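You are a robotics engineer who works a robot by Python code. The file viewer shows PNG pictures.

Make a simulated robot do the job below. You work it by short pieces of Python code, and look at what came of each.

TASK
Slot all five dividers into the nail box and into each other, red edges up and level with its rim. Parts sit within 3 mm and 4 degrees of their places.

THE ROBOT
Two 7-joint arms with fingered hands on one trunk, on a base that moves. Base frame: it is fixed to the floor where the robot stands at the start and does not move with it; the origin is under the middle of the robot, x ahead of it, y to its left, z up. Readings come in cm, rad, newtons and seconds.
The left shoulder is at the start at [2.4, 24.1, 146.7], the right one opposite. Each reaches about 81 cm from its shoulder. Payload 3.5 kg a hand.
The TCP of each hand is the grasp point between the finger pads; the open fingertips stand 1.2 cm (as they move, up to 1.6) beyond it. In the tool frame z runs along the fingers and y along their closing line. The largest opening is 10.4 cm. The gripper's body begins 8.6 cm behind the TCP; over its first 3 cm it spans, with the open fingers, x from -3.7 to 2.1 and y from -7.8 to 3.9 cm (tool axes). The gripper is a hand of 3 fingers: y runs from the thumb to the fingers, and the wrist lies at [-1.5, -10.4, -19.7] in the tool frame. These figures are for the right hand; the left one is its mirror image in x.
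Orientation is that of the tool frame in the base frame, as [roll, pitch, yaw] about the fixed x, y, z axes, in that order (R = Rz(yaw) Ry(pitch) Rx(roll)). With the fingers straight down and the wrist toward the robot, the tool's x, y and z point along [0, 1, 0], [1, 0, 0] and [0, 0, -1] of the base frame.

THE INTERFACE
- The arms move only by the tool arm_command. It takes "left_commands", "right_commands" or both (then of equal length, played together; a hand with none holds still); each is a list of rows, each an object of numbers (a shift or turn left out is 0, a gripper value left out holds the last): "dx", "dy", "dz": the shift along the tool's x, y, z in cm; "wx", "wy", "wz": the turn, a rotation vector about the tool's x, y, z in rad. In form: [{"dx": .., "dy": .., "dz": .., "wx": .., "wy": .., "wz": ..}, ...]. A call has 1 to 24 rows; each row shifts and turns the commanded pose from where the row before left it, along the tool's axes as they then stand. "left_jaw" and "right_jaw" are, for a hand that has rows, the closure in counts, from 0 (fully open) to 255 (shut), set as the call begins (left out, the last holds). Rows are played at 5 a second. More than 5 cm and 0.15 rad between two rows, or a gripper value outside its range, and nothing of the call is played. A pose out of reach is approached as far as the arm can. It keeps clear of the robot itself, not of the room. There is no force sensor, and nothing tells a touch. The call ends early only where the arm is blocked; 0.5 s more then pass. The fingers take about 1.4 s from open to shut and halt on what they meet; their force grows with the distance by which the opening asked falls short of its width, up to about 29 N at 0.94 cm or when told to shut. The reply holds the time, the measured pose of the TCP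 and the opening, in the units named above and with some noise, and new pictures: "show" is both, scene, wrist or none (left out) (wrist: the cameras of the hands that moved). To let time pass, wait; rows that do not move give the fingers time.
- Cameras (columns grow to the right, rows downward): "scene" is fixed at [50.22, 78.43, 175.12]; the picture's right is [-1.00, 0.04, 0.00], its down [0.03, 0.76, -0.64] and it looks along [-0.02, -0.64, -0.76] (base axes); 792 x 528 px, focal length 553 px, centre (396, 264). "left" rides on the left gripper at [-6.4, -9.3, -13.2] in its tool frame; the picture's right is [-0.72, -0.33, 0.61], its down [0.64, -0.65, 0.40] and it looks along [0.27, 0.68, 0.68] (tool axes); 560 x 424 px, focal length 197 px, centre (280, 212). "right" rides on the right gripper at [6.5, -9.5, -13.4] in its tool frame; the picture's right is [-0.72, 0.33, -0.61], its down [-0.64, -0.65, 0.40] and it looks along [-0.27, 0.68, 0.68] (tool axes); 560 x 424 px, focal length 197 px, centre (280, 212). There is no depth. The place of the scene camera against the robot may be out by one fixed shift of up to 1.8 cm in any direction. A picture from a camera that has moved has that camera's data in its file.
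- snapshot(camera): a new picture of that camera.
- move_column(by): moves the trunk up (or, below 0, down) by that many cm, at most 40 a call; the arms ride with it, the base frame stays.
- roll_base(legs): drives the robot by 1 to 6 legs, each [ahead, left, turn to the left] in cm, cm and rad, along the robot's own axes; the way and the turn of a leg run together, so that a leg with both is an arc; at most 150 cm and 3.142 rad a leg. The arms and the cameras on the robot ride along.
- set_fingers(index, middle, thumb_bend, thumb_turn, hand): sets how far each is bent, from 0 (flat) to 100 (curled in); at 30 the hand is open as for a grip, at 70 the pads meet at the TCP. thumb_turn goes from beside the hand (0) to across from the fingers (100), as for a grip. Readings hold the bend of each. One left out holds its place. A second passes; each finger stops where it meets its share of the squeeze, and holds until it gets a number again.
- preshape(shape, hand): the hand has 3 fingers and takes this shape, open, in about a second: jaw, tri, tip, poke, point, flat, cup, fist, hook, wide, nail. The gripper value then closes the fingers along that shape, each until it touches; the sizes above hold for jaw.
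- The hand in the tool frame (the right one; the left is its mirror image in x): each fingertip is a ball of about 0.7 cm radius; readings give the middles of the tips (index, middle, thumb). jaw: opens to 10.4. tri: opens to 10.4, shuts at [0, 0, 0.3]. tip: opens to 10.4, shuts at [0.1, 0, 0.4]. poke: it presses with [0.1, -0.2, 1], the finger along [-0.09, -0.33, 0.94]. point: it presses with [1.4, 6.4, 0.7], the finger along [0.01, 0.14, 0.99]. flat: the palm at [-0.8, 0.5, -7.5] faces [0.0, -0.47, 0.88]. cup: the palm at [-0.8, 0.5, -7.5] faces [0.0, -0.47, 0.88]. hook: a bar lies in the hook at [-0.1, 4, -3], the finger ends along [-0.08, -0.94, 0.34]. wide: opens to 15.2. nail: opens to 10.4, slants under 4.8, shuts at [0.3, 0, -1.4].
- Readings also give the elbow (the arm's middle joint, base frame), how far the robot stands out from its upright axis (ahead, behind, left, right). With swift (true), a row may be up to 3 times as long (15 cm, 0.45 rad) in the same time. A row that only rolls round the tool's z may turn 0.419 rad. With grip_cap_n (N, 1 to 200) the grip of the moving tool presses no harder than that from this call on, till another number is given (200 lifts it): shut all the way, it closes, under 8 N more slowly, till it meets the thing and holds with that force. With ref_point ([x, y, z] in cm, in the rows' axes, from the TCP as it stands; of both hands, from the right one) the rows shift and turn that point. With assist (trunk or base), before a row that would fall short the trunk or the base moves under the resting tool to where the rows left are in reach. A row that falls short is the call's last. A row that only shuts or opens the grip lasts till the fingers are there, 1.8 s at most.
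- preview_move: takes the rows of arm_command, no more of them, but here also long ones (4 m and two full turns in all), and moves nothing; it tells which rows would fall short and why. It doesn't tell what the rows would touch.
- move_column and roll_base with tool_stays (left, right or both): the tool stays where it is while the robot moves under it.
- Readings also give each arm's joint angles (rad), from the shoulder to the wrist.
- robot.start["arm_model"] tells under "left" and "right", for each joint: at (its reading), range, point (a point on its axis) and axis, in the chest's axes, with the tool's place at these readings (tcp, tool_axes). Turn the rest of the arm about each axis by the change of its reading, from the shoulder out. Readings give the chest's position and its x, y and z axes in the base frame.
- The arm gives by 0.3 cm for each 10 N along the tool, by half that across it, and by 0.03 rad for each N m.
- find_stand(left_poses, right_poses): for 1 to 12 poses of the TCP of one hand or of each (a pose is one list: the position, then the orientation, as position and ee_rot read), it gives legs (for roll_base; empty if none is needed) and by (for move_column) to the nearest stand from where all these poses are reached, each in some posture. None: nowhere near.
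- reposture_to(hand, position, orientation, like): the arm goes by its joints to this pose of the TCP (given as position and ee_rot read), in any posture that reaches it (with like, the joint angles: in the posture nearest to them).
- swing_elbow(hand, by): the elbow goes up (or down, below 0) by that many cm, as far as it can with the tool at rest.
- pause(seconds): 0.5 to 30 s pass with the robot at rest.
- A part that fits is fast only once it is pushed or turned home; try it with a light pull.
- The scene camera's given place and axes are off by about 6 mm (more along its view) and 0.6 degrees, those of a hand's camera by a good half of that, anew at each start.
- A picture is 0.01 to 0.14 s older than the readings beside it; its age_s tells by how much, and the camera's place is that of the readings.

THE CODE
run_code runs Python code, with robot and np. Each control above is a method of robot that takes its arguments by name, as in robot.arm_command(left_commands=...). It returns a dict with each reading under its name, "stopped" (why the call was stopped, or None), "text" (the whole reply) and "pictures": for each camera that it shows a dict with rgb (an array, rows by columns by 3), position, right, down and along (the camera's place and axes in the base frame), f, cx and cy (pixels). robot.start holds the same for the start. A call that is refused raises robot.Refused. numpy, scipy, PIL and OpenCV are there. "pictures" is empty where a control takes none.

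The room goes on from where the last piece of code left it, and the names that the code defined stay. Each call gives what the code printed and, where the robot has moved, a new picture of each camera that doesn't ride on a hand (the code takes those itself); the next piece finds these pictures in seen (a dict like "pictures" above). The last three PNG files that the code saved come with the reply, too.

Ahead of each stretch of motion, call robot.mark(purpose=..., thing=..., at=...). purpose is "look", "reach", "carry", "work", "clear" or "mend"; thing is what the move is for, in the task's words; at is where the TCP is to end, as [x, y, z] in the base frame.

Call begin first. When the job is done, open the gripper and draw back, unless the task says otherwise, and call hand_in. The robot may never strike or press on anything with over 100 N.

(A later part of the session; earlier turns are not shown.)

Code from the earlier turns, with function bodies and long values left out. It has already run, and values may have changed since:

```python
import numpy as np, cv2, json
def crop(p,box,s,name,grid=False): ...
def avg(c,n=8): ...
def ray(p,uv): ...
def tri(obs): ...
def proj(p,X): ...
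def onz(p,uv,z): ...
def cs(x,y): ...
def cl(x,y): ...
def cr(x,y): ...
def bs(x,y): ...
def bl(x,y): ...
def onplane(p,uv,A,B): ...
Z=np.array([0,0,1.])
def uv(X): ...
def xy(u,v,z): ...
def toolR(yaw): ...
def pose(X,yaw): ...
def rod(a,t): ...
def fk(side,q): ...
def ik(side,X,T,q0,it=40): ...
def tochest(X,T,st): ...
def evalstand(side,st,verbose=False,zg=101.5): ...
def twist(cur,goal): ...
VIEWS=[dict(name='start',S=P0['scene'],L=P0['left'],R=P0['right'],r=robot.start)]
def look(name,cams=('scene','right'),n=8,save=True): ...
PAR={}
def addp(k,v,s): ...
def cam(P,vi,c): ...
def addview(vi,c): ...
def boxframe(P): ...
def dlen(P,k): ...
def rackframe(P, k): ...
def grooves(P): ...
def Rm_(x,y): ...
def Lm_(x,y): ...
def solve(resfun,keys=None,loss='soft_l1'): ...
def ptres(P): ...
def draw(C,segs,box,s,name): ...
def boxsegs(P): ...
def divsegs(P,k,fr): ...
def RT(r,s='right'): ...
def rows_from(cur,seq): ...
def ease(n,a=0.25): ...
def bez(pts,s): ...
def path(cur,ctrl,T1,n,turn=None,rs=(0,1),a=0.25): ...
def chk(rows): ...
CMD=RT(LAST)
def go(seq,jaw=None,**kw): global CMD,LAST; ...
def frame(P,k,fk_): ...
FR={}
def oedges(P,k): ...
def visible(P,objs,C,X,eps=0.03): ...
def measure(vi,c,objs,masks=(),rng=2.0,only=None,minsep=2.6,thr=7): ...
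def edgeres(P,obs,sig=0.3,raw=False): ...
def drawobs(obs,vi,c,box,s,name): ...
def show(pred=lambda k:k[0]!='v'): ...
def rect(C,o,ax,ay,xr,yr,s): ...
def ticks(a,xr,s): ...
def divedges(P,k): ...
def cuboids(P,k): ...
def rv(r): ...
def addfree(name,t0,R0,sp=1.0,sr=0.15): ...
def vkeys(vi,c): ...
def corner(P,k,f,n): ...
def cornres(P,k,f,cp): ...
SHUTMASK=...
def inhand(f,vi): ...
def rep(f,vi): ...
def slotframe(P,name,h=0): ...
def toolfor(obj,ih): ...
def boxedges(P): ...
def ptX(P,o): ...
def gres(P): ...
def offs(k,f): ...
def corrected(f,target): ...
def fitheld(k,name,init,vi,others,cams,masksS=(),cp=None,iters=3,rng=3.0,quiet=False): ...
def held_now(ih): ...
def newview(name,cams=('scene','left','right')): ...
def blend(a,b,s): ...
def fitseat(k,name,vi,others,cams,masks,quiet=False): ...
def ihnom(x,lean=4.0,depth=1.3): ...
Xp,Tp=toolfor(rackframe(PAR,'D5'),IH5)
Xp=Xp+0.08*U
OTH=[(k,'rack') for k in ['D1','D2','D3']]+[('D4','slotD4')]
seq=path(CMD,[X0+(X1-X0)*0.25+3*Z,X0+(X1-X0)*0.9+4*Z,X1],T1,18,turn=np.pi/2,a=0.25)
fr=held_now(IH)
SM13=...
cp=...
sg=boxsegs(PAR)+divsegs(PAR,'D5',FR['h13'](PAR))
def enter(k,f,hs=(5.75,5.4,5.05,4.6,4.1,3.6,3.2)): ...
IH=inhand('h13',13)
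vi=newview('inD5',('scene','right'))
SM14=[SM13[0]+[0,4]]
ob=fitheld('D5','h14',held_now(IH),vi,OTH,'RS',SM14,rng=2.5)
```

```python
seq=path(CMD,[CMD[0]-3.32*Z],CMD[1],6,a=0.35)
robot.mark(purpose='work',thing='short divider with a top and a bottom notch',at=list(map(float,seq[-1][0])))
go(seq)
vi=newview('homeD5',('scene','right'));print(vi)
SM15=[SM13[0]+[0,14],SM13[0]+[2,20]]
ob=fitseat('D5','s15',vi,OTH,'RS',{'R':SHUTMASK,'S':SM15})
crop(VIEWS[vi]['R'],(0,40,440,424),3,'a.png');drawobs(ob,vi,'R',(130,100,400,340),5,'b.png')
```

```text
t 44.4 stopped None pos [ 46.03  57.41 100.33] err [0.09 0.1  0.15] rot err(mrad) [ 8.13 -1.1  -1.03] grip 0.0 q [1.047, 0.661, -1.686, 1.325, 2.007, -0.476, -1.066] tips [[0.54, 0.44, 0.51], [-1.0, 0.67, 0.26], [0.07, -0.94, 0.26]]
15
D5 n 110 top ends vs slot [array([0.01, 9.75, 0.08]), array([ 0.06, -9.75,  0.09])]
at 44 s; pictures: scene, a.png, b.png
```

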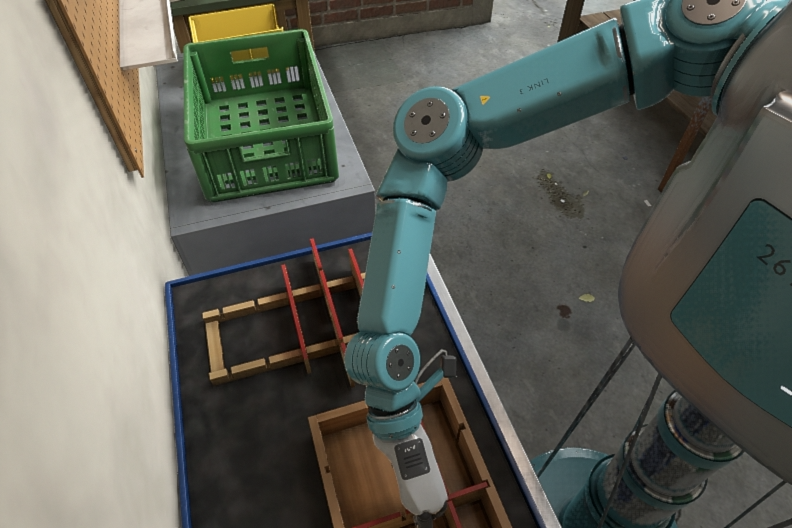

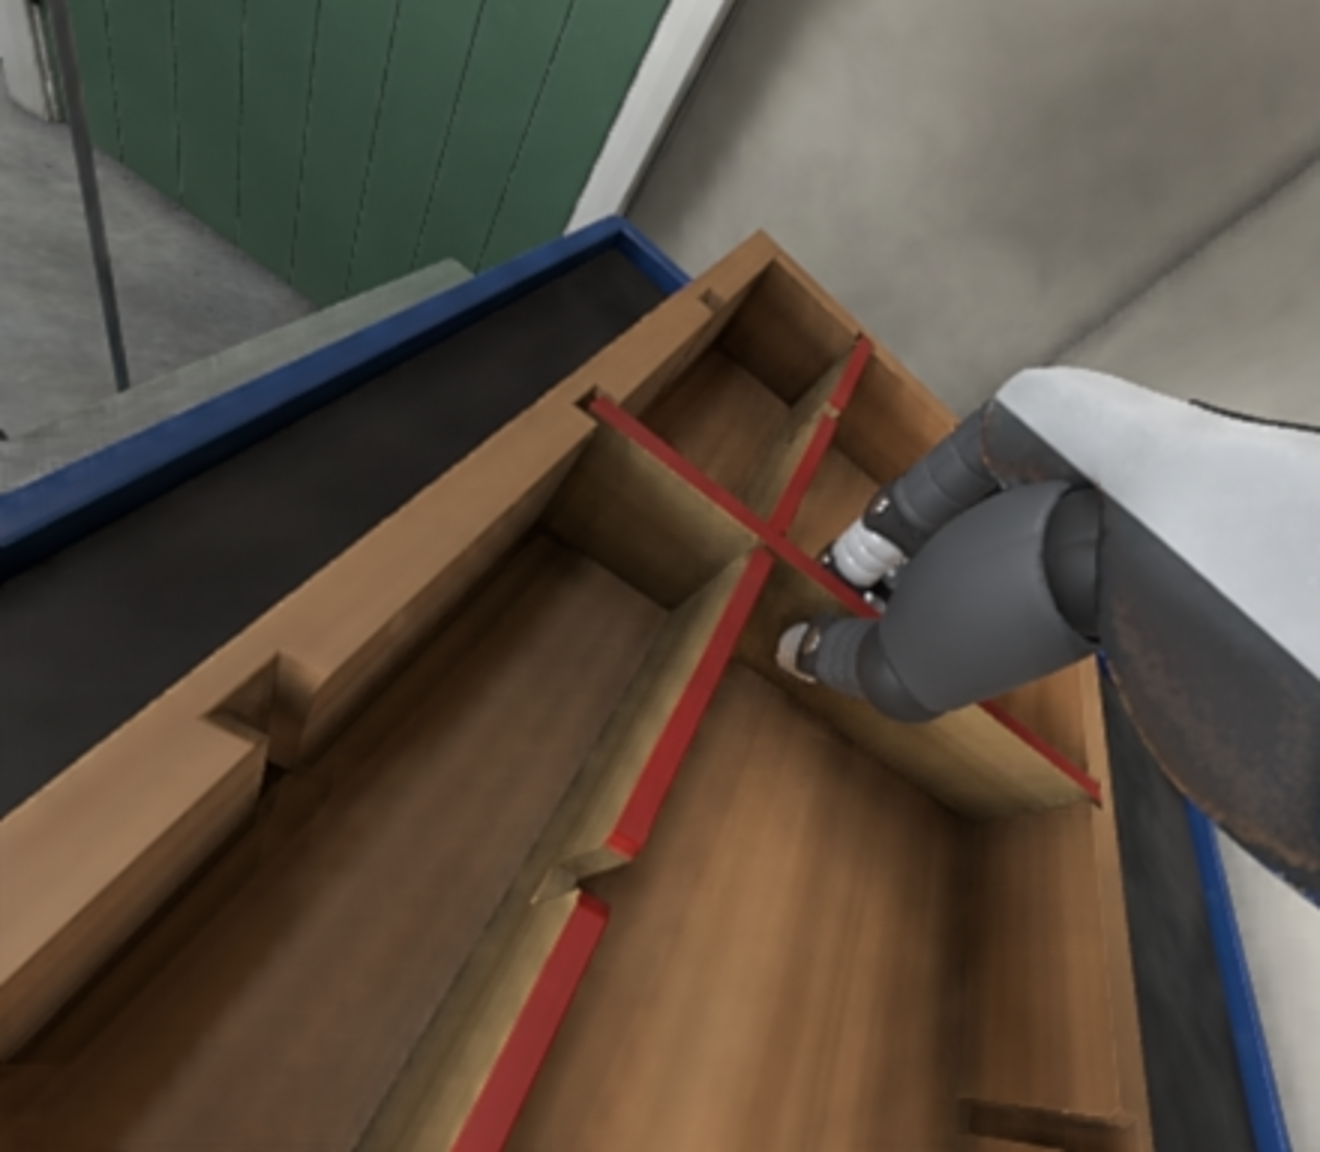

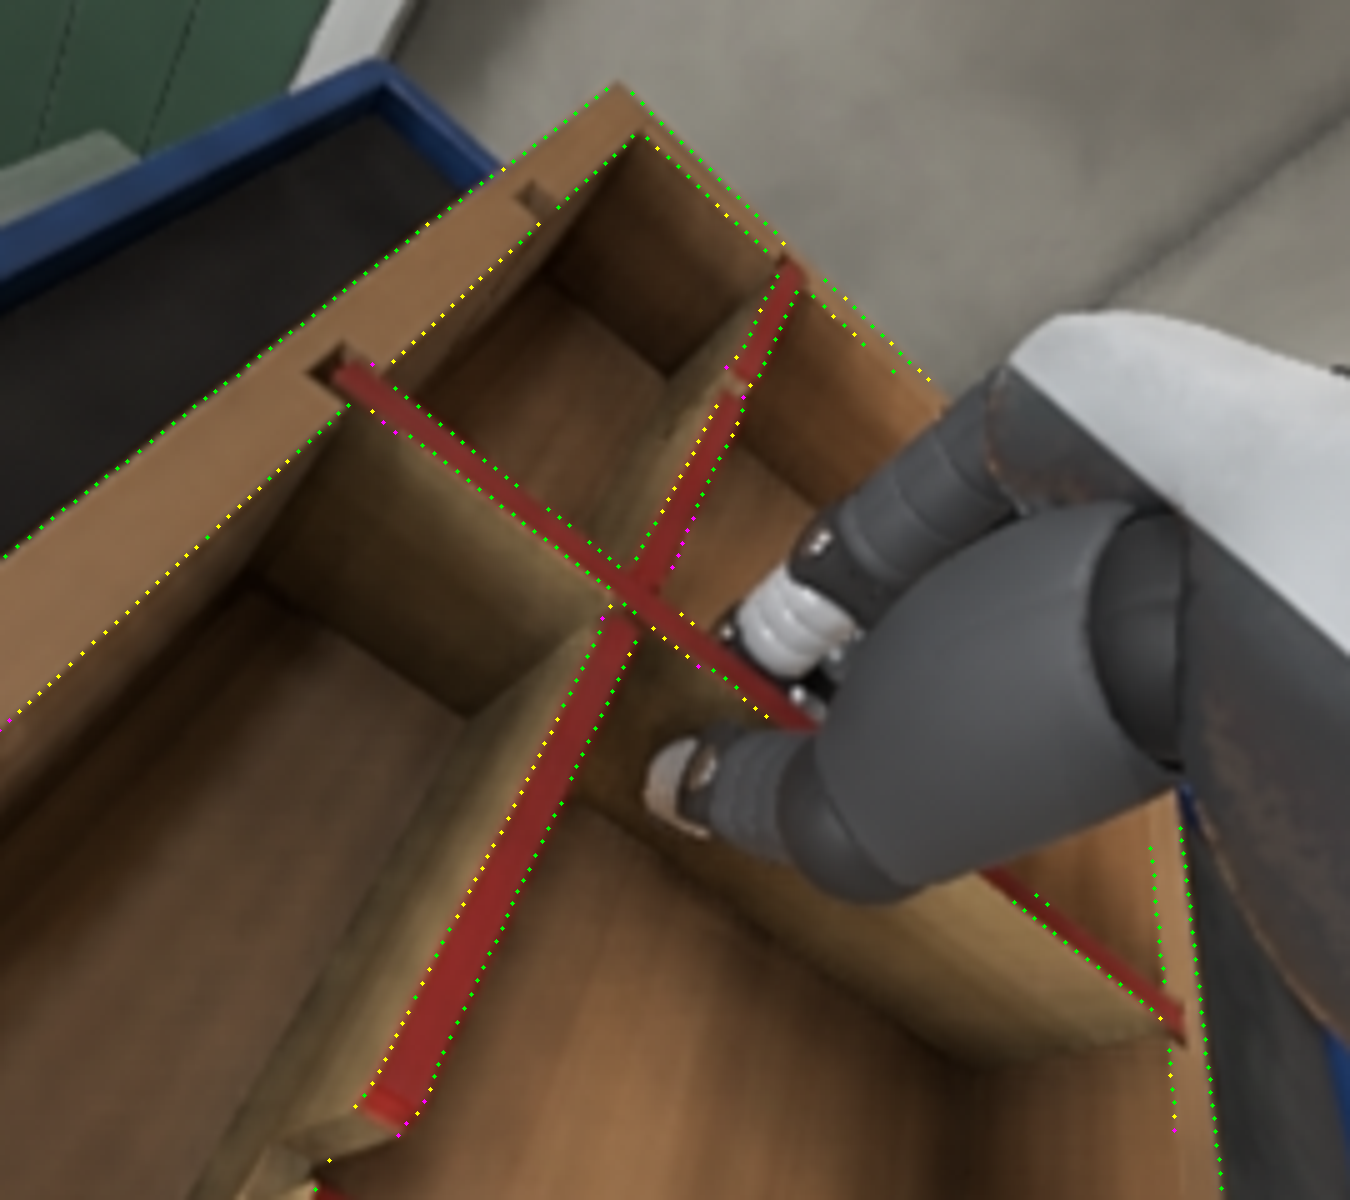

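```python
def release_and_reach(kprev,k,ih,turn,n,names):
    global Xp,Tp,vi
    Xp,Tp=toolfor(rackframe(PAR,k),ih)
    up=path(CMD,[CMD[0]+4.5*Z],CMD[1],4,a=0.4)
    X0=up[-1][0];X1=Xp+4*Z
    seq=path(up[-1],[X0+(X1-X0)*0.1+4*Z,X0+(X1-X0)*0.9+5*Z,X1],Tp,n,turn=turn,a=0.22)
    c=chk(rows_from(up[-1],seq));print(c)
    pv=robot.preview_move(right_commands=rows_from(CMD,[up[-1]]+seq+[(Xp,Tp)]));print(pv['text'][:200])
    assert 'every row is in reach' in pv['text'] and c[0]<5 and c[1]<0.15
    robot.mark(purpose='clear',thing=names[0],at=list(map(float,X0)))
    go([CMD]+up,jaw=180)
    newview('clear'+kprev)
    robot.mark(purpose='reach',thing=names[1],at=list(map(float,Xp)))
    go(seq)
    vi=newview('pre'+k,('scene','right'));print(vi)
IH2=ihnom(-1.7,0)
release_and_reach('D5','D2',IH2,-np.pi/2,15,['short divider with a top and a bottom notch','second long divider'])
sg=sum([divsegs(PAR,k,rackframe(PAR,k)) for k in ['D1','D2','D3']],[])
draw(cam(PAR,vi,'R'),sg+boxsegs(PAR),(0,100,420,424),3,'a.png')
draw(cam(PAR,vi,'S'),boxsegs(PAR)+divsegs(PAR,'D4',slotframe(PAR,'D4'))+divsegs(PAR,'D5',slotframe(PAR,'D5')),(295,365,525,528),5,'b.png')
```

```text
(np.float64(3.052882426289938), np.float64(0.12292473248134464))
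every row is in reach
right fingertips at the last pose, as now bent (base frame): [[60.5, 23.6, 99.7], [61.0, 22.1, 99.9], [59.3, 22.7, 99.9]]
t 46.8 stopped None pos [ 46.    57.44 104.81] err [0.06 0.13 0.13] rot err(mrad) [ 6.7  -3.54 -1.  ] grip 3.25 q [1.183, 0.728, -1.768, 1.473, 1.957, -0.468, -0.909] tips [[0.58, 2.27, 0.43], [-1.12, 2.33, 0.38], [0.07, -2.43, 0.23]]
t 50.2 stopped None pos [ 60.18  22.7  104.25] err [ 0.04 -0.09  0.01] rot err(mrad) [ 7.25 -7.21  0.21] grip 3.25 q [0.878, 1.438, -1.609, 1.737, 0.396, -0.513, 1.431] tips [[0.58, 2.27, 0.43], [-1.12, 2.33, 0.38], [0.07, -2.43, 0.23]]
17
at 50 s; pictures: scene, a.png, b.png
```

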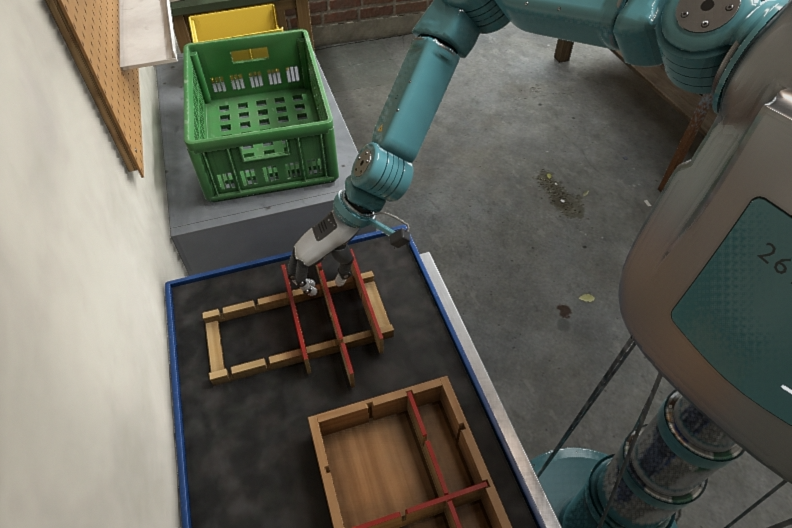

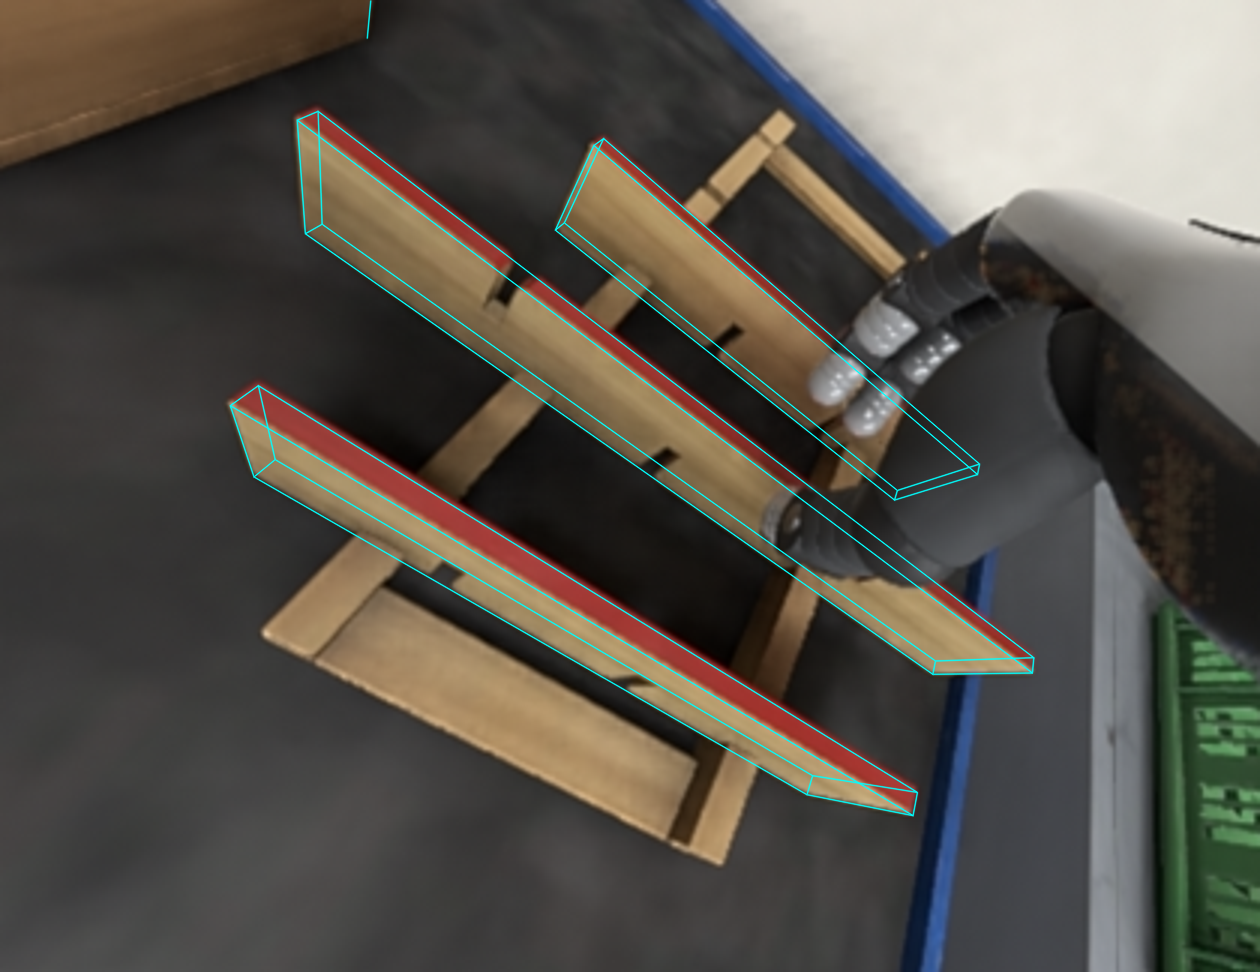

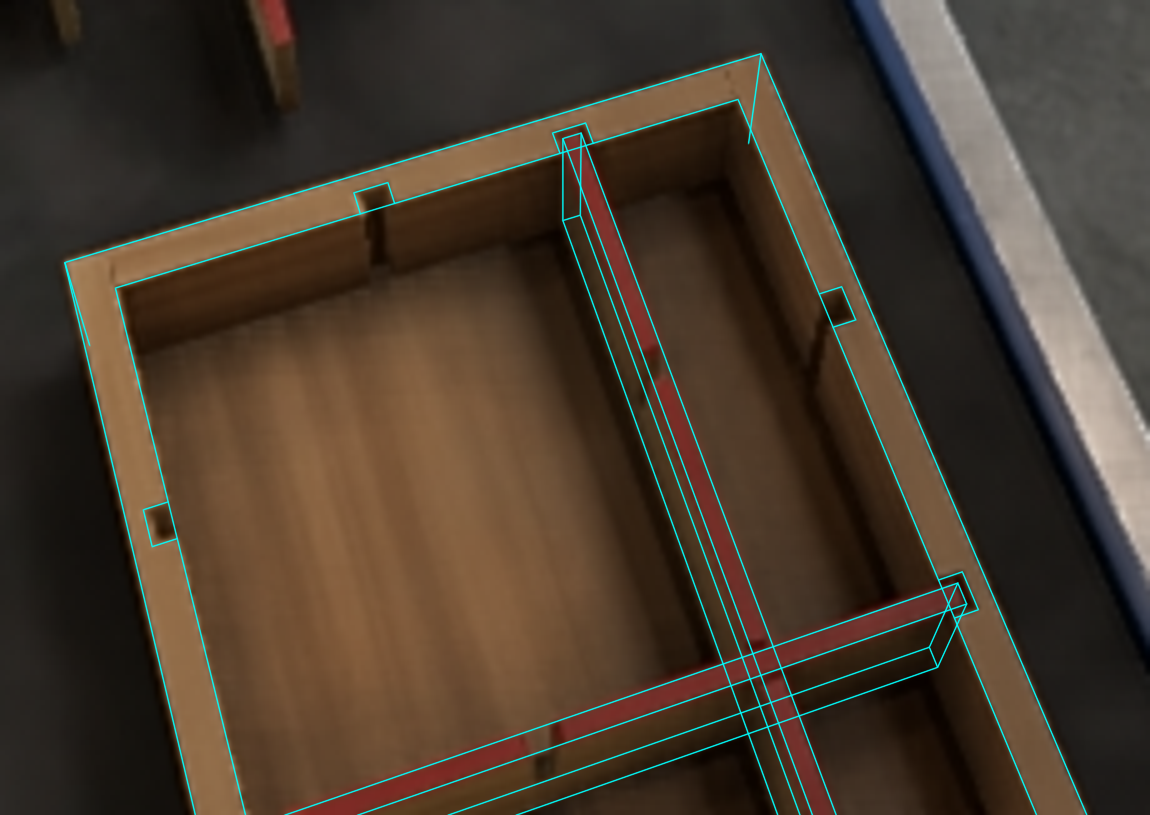

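```python
def grip_lift(k,ih,name):
    global vi,fr
    go(path(CMD,[Xp],Tp,4,a=0.4))
    go([CMD],jaw=255)
    robot.mark(purpose='carry',thing=name,at=list(map(float,toolfor(slotframe(PAR,k),ih)[0])))
    go(path(CMD,[CMD[0]+7.5*Z],CMD[1],6,a=0.35))
    vi=newview('lift'+k,('scene','right'));print(vi)
    fr=held_now((ih[0]+[0,0.15,-0.1],ih[1]@rod(np.array([0,1.,0]),np.radians(4))))
    draw(cam(PAR,vi,'R'),divsegs(PAR,k,fr),(80,80,420,380),4,'a.png')
grip_lift('D2',IH2,'second long divider')
```

```text
t 51.3 stopped None pos [ 60.18  22.96 100.13] err [ 0.04  0.17 -0.11] rot err(mrad) [ 6.98 -6.24  2.21] grip 3.25 q [0.892, 1.351, -1.721, 1.627, 0.234, -0.459, 1.613] tips [[0.58, 2.27, 0.43], [-1.12, 2.33, 0.38], [0.07, -2.43, 0.23]]
t 53.3 stopped None pos [ 60.19  22.94 100.12] err [ 0.05  0.15 -0.12] rot err(mrad) [ 5.33 -7.75  2.22] grip 0.34 q [0.892, 1.351, -1.721, 1.627, 0.234, -0.459, 1.613] tips [[0.67, 0.56, 0.28], [-1.03, 0.66, 0.22], [0.03, -0.84, 0.12]]
t 54.9 stopped None pos [ 60.27  22.91 107.57] err [ 0.13  0.12 -0.17] rot err(mrad) [1.9  0.62 1.23] grip 0.06 q [1.038, 1.515, -1.679, 1.829, 0.557, -0.567, 1.283] tips [[0.61, 0.55, 0.44], [-1.41, 0.47, 0.29], [0.03, -0.84, 0.12]]
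18
at 55 s; pictures: scene, a.png
```

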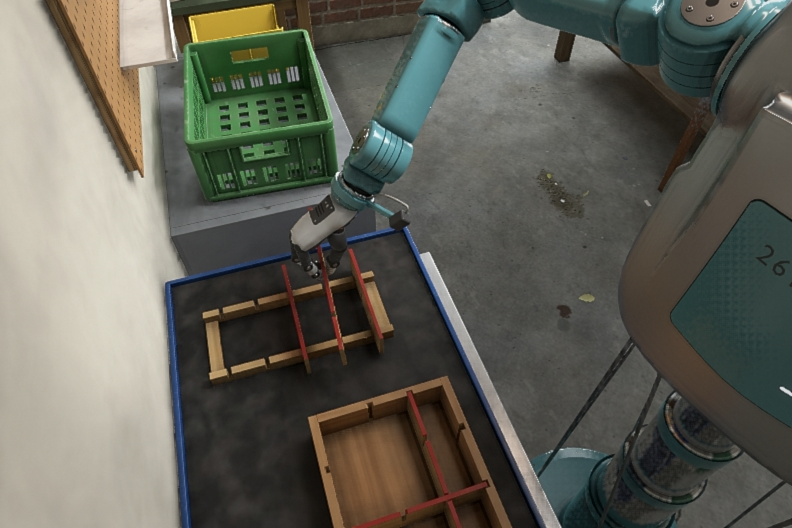

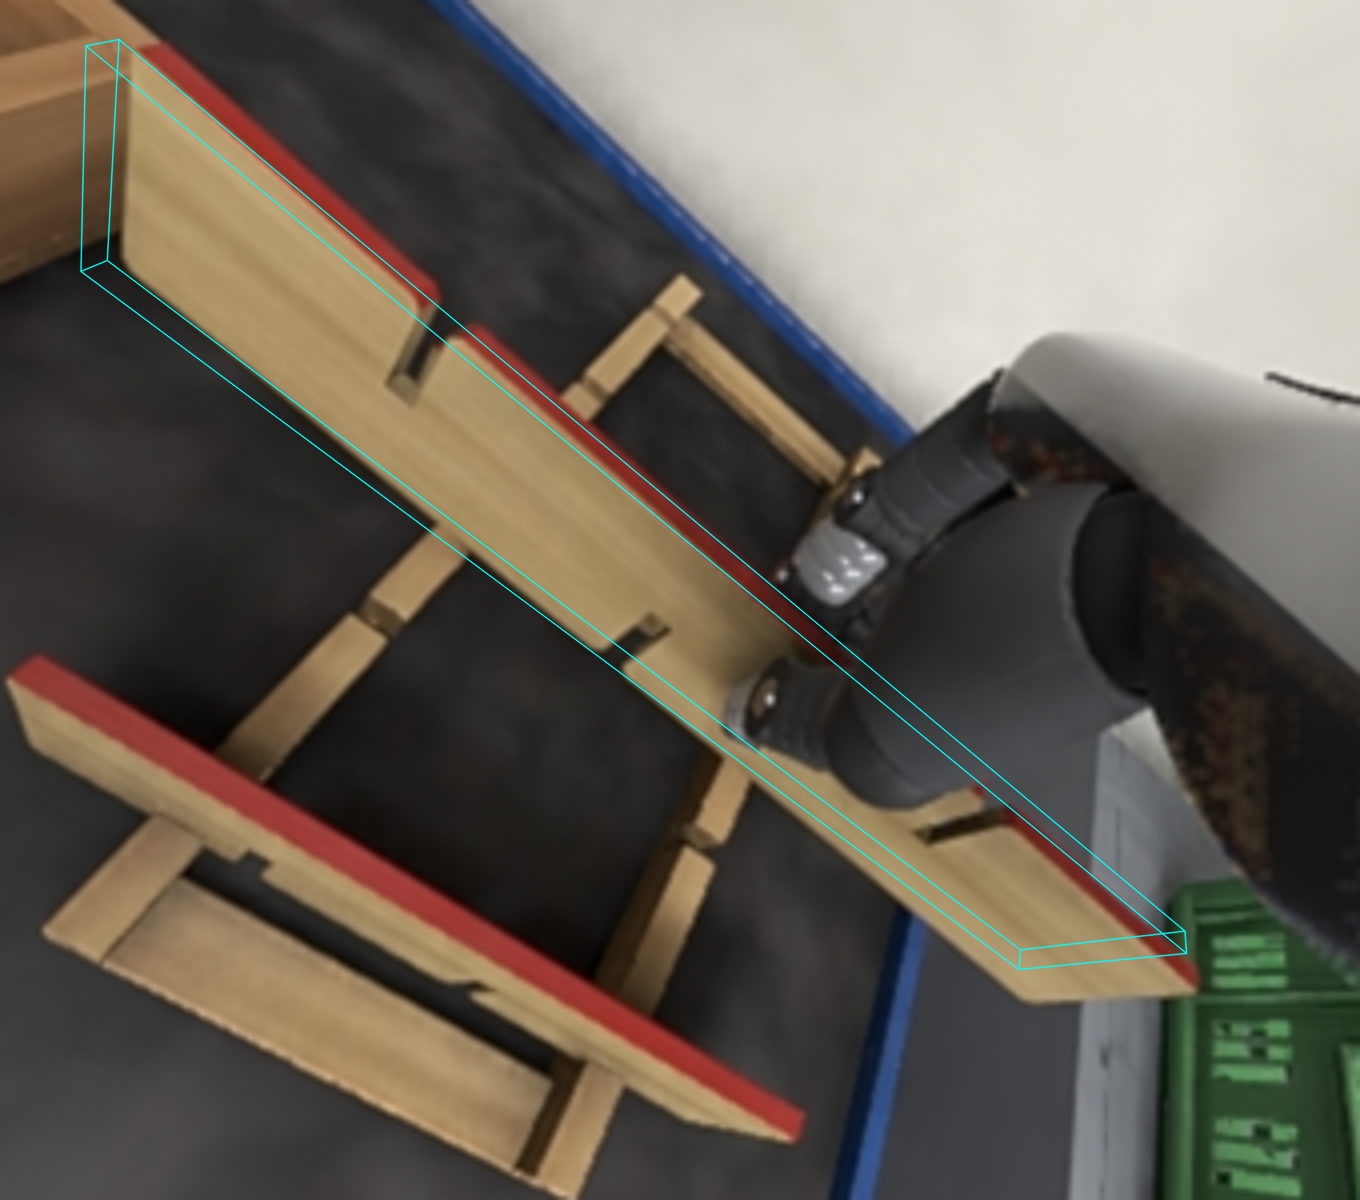

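```python
def c4(x,y): return (80+x/4,80+y/4)
cp=[(vi,'R','+',c4(147,47)),(vi,'R','+bn',c4(122,264)),(vi,'R','-',c4(1197,982)),(vi,'R','-bn',c4(1024,1002))]
OTH=[(k,'rack') for k in ['D1','D3']]+[('D4','slotD4'),('D5','slotD5')]
ob=fitheld('D2','h18',fr,vi,OTH,'R',cp=cp,rng=2)
IH=inhand('h18',vi)
def carry(k,turn,n):
    global vi,fr
    X1,T1=toolfor(slotframe(PAR,k,6.4),IH);X0=CMD[0]
    seq=path(CMD,[X0+(X1-X0)*0.25+2*Z,X0+(X1-X0)*0.9+3*Z,X1],T1,n,turn=turn,a=0.25)
    rows=rows_from(CMD,seq);c=chk(rows);print(c)
    pv=robot.preview_move(right_commands=rows+rows_from(seq[-1],[(X1-6.5*Z,T1)]));print(pv['text'][:300])
    assert 'every row is in reach' in pv['text'] and c[0]<5 and c[1]<0.15
    go(seq)
    vi=newview('hover'+k);print(vi)
    fr=held_now(IH)
    sg=boxsegs(PAR)+divsegs(PAR,k,fr)
    draw(cam(PAR,vi,'R'),sg,(0,60,440,424),3,'a.png');draw(cam(PAR,vi,'S'),sg,(300,360,530,528),5,'b.png');draw(cam(PAR,vi,'L'),sg,(420,0,560,150),6,'c.png')
carry('D2',0,15)
```

```text
n 320 median res 0.04757859427484942 sd [0.03 0.08 0.03 0.25 0.2  0.22]
h18 off (normal,length,up) [  1.21 -34.19   7.36] rot deg [-0.56  2.71 -3.59] bottom ends [array([  1.84, -20.21,   2.14]), array([  0.09, -48.25,   2.46])]
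h18 in hand t [ 1.63  0.03 -1.53] rot(deg, about normal/length/up) [-0.69  2.96 -3.2 ]
(np.float64(2.822717172236686), np.float64(0.006522274540557011))
every row is in reach
right fingertips at the last pose, as now bent (base frame): [[50.1, 56.3, 99.8], [50.7, 54.4, 99.8], [48.9, 55.3, 99.9]]
t 58.3 stopped None pos [ 49.62  55.56 106.63] err [-0.04  0.12  0.03] rot err(mrad) [ 4.03 -1.29  2.06] grip 0.03 q [1.056, 0.651, -1.62, 1.815, 0.34, -1.312, 1.662] tips [[0.52, 0.63, 0.32], [-1.29, 0.47, 0.43], [-0.14, -0.93, 0.19]]
19
at 58 s; pictures: scene, a.png, b.png, c.png
```

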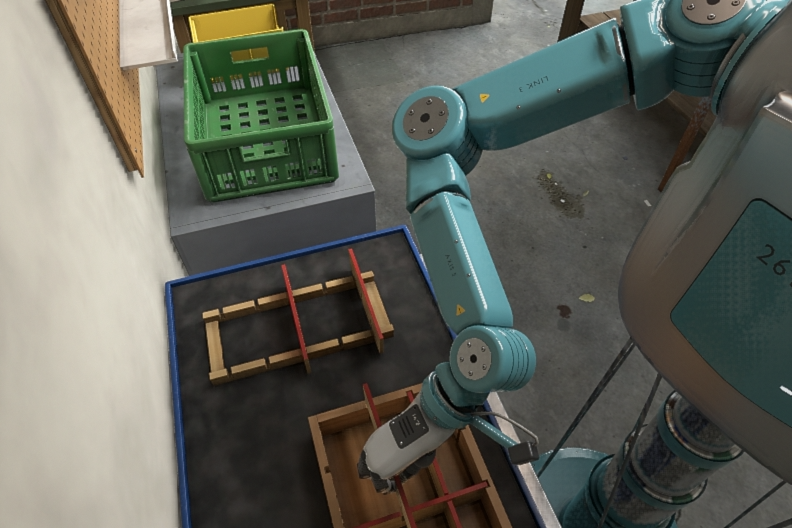

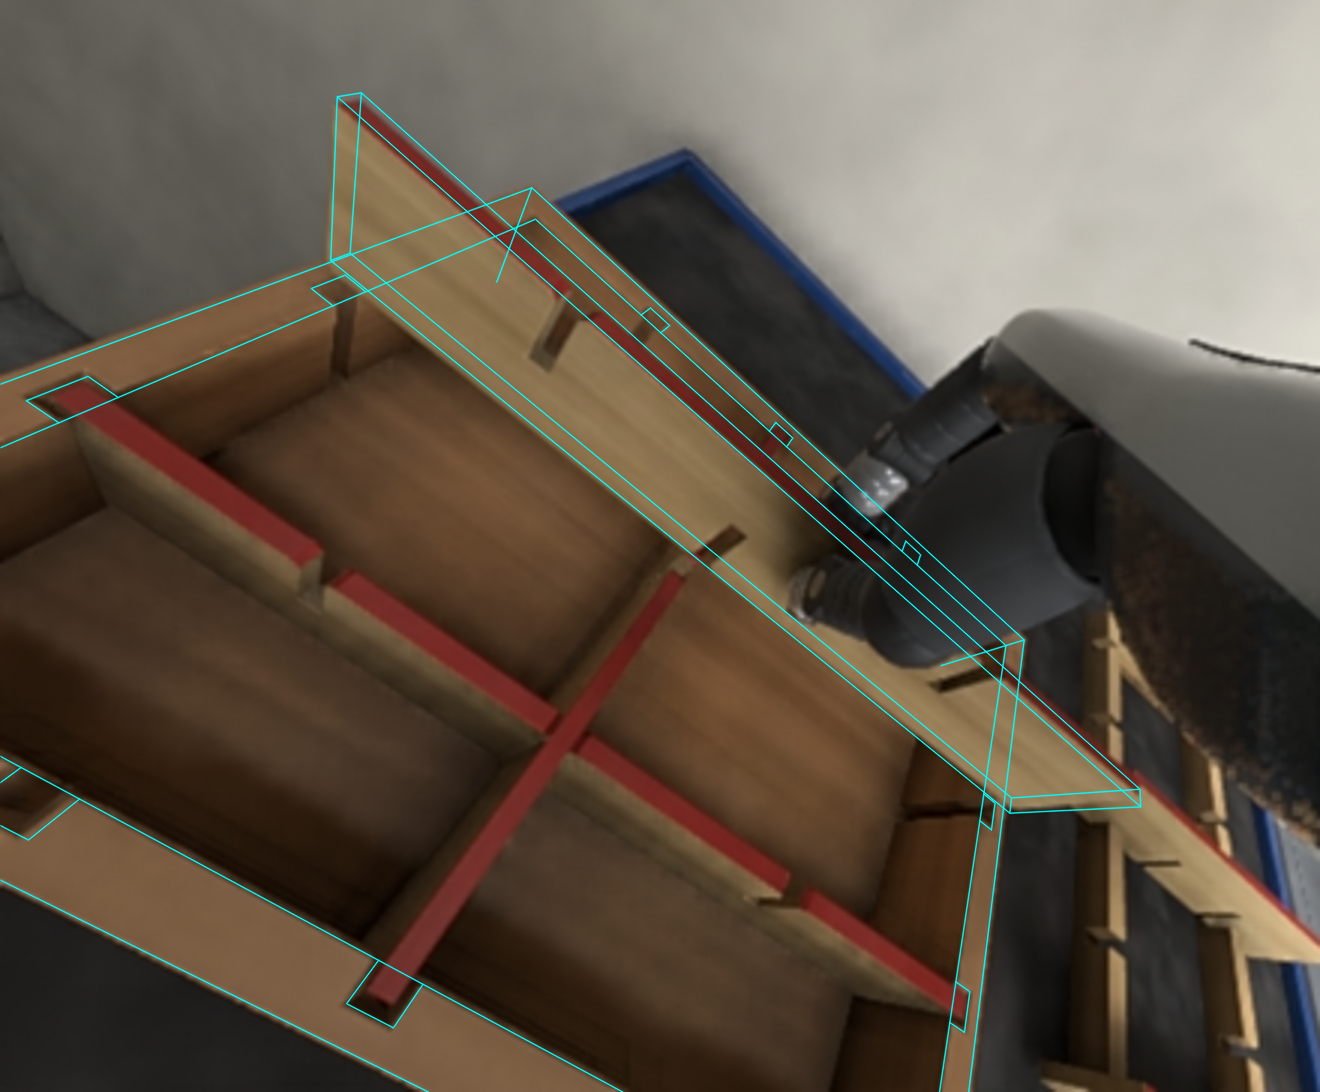

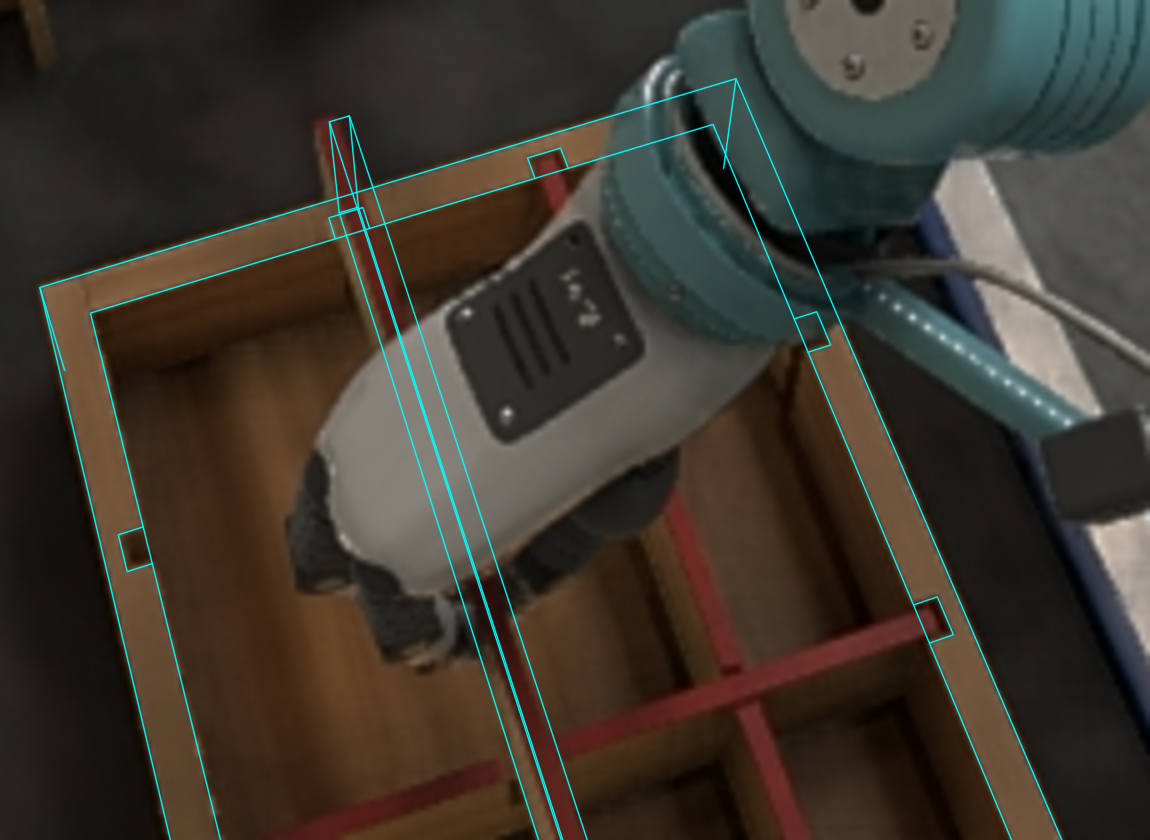

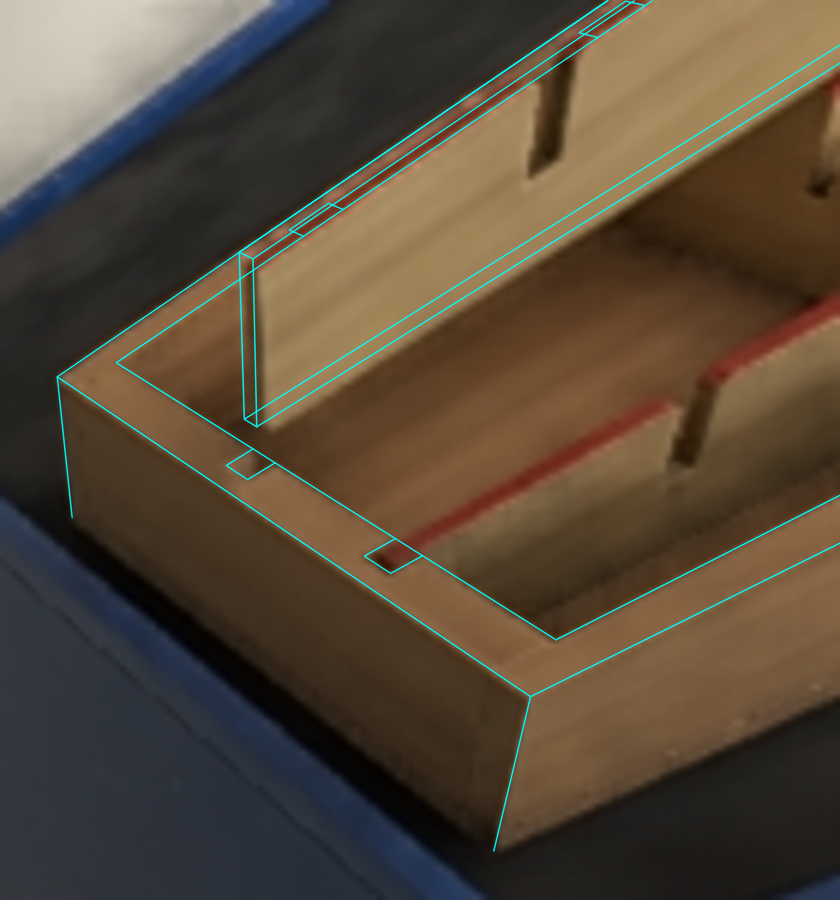

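```python
SM19=[np.array([(355,460),(362,440),(378,425),(405,408),(422,370),(440,330),(545,330),(545,470),(505,468),(470,430),(440,452),(436,466),(405,488),(385,498),(372,492),(356,478)])]
def c3(x,y): return (x/3,60+y/3)
cp=[(vi,'R','+',c3(345,100)),(vi,'R','+bn',c3(328,265)),(vi,'R','-bn',c3(1012,810)),(vi,'S','-',(300+326/5,360+120/5)),(vi,'L','+bn',(420+268/6,431/6)),(vi,'L','+',(420+250/6,257/6))]
ob=fitheld('D2','h19',fr,vi,OTH,'RLS',SM19,cp=cp,rng=1.8)
drawobs(ob,vi,'R',(0,60,440,424),3,'a.png');drawobs(ob,vi,'S',(300,360,530,528),4,'b.png');drawobs(ob,vi,'L',(420,0,560,150),5,'c.png')
```

```text
n 374 median res 0.11842087963151557 sd [0.01 0.02 0.01 0.09 0.12 0.07]
h19 off (normal,length,up) [ 0.11 -0.01  6.24] rot deg [0.06 0.9  0.99] bottom ends [array([-0.21, 14.04,  1.19]), array([  0.28, -14.05,   1.16])]
h19 in hand t [ 1.49  0.14 -1.34] rot(deg, about normal/length/up) [-0.78  4.01 -2.34]
at 58 s; pictures: a.png, b.png, c.png
```

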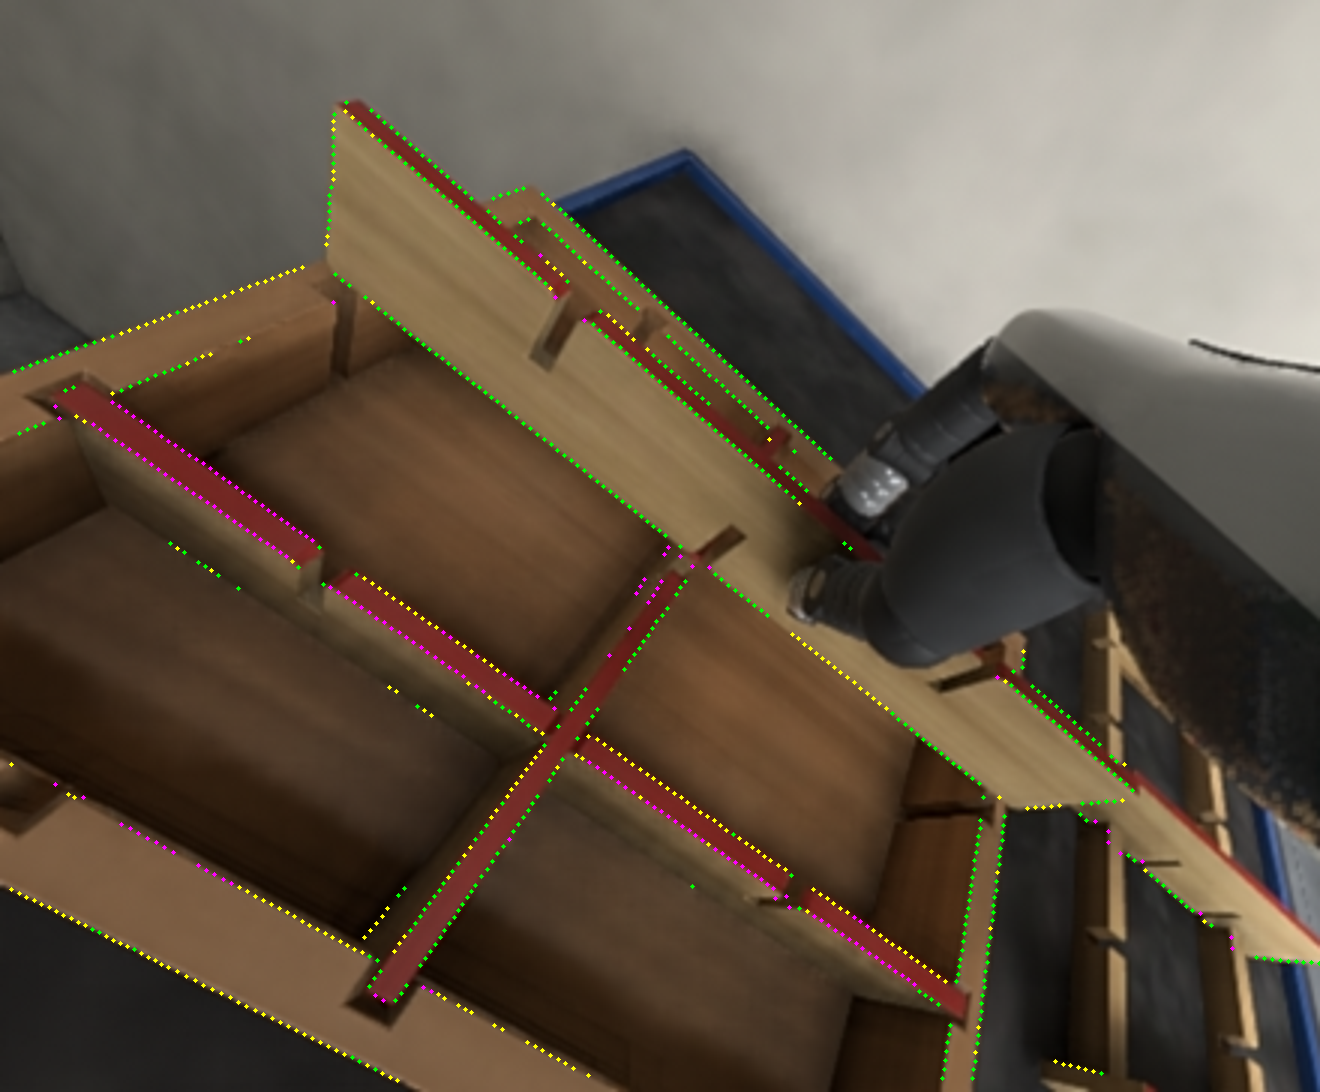

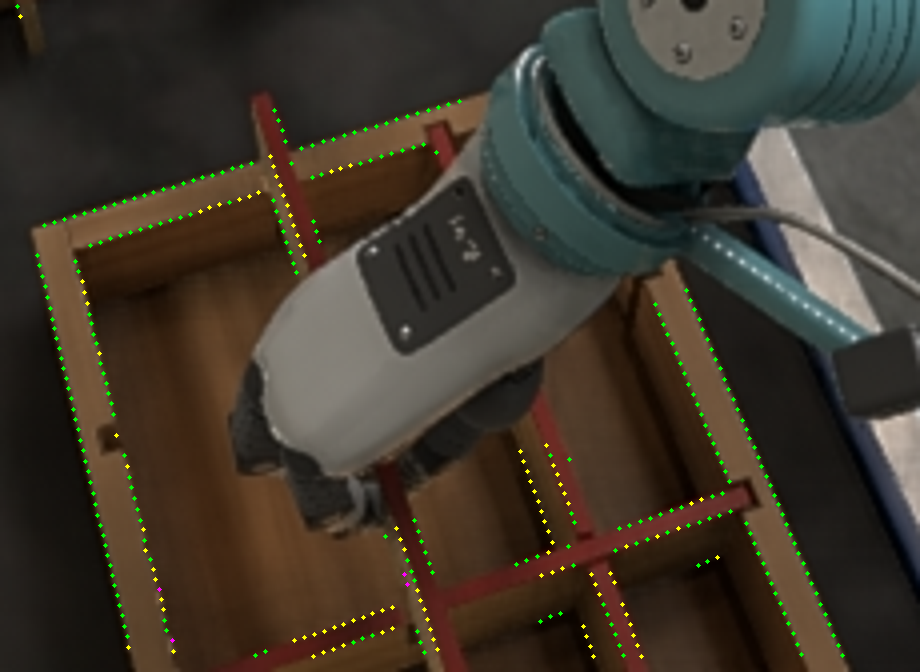

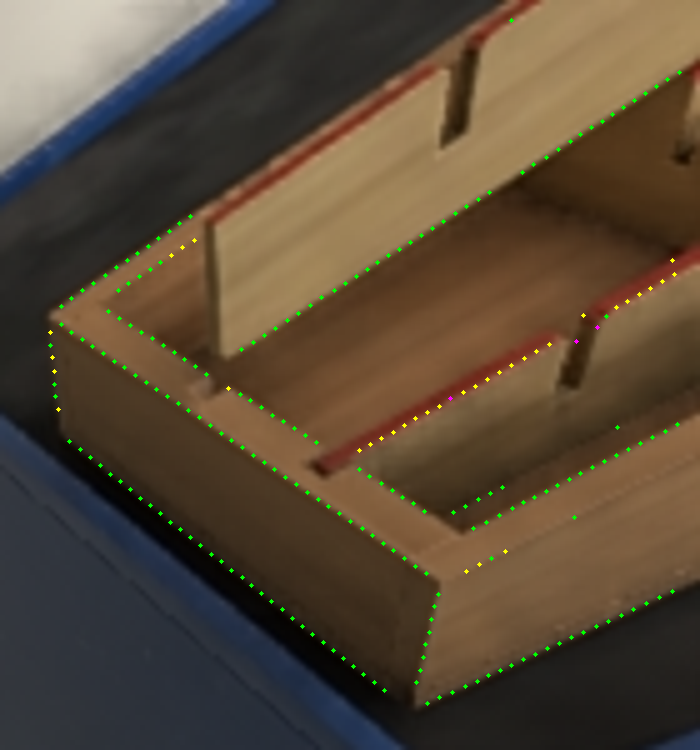

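```python
IH=inhand('h19',19)
X1,T1=corrected('h19',slotframe(PAR,'D2',5.6))
go(path(CMD,[X1],T1,3,a=0.4))
vi=newview('lowD2');print(vi)
ob=fitheld('D2','h20',held_now(IH),vi,OTH,'RLS',[SM19[0]+[0,2]],rng=1.8)
drawobs(ob,vi,'R',(0,60,440,424),3,'a.png');drawobs(ob,vi,'S',(300,360,530,528),4,'b.png');drawobs(ob,vi,'L',(420,0,560,150),5,'c.png')
```

```text
t 59.2 stopped None pos [ 49.66  55.46 105.88] err [ 0.11  0.04 -0.08] rot err(mrad) [-0.77 -3.41 -1.85] grip 0.08 q [1.038, 0.635, -1.623, 1.799, 0.309, -1.328, 1.688] tips [[0.52, 0.63, 0.32], [-1.19, 0.51, 0.26], [-0.23, -0.87, 0.17]]
20
n 347 median res 0.0958146058217482 sd [0.01 0.03 0.01 0.09 0.12 0.07]
h20 off (normal,length,up) [0.05 0.   5.53] rot deg [-0.52  0.   -0.16] bottom ends [array([ 0.09, 14.  ,  0.33]), array([  0.01, -14.09,   0.59])]
h20 in hand t [ 1.61  0.06 -1.38] rot(deg, about normal/length/up) [-1.    4.05 -2.26]
at 59 s; pictures: scene, a.png, b.png, c.png
```

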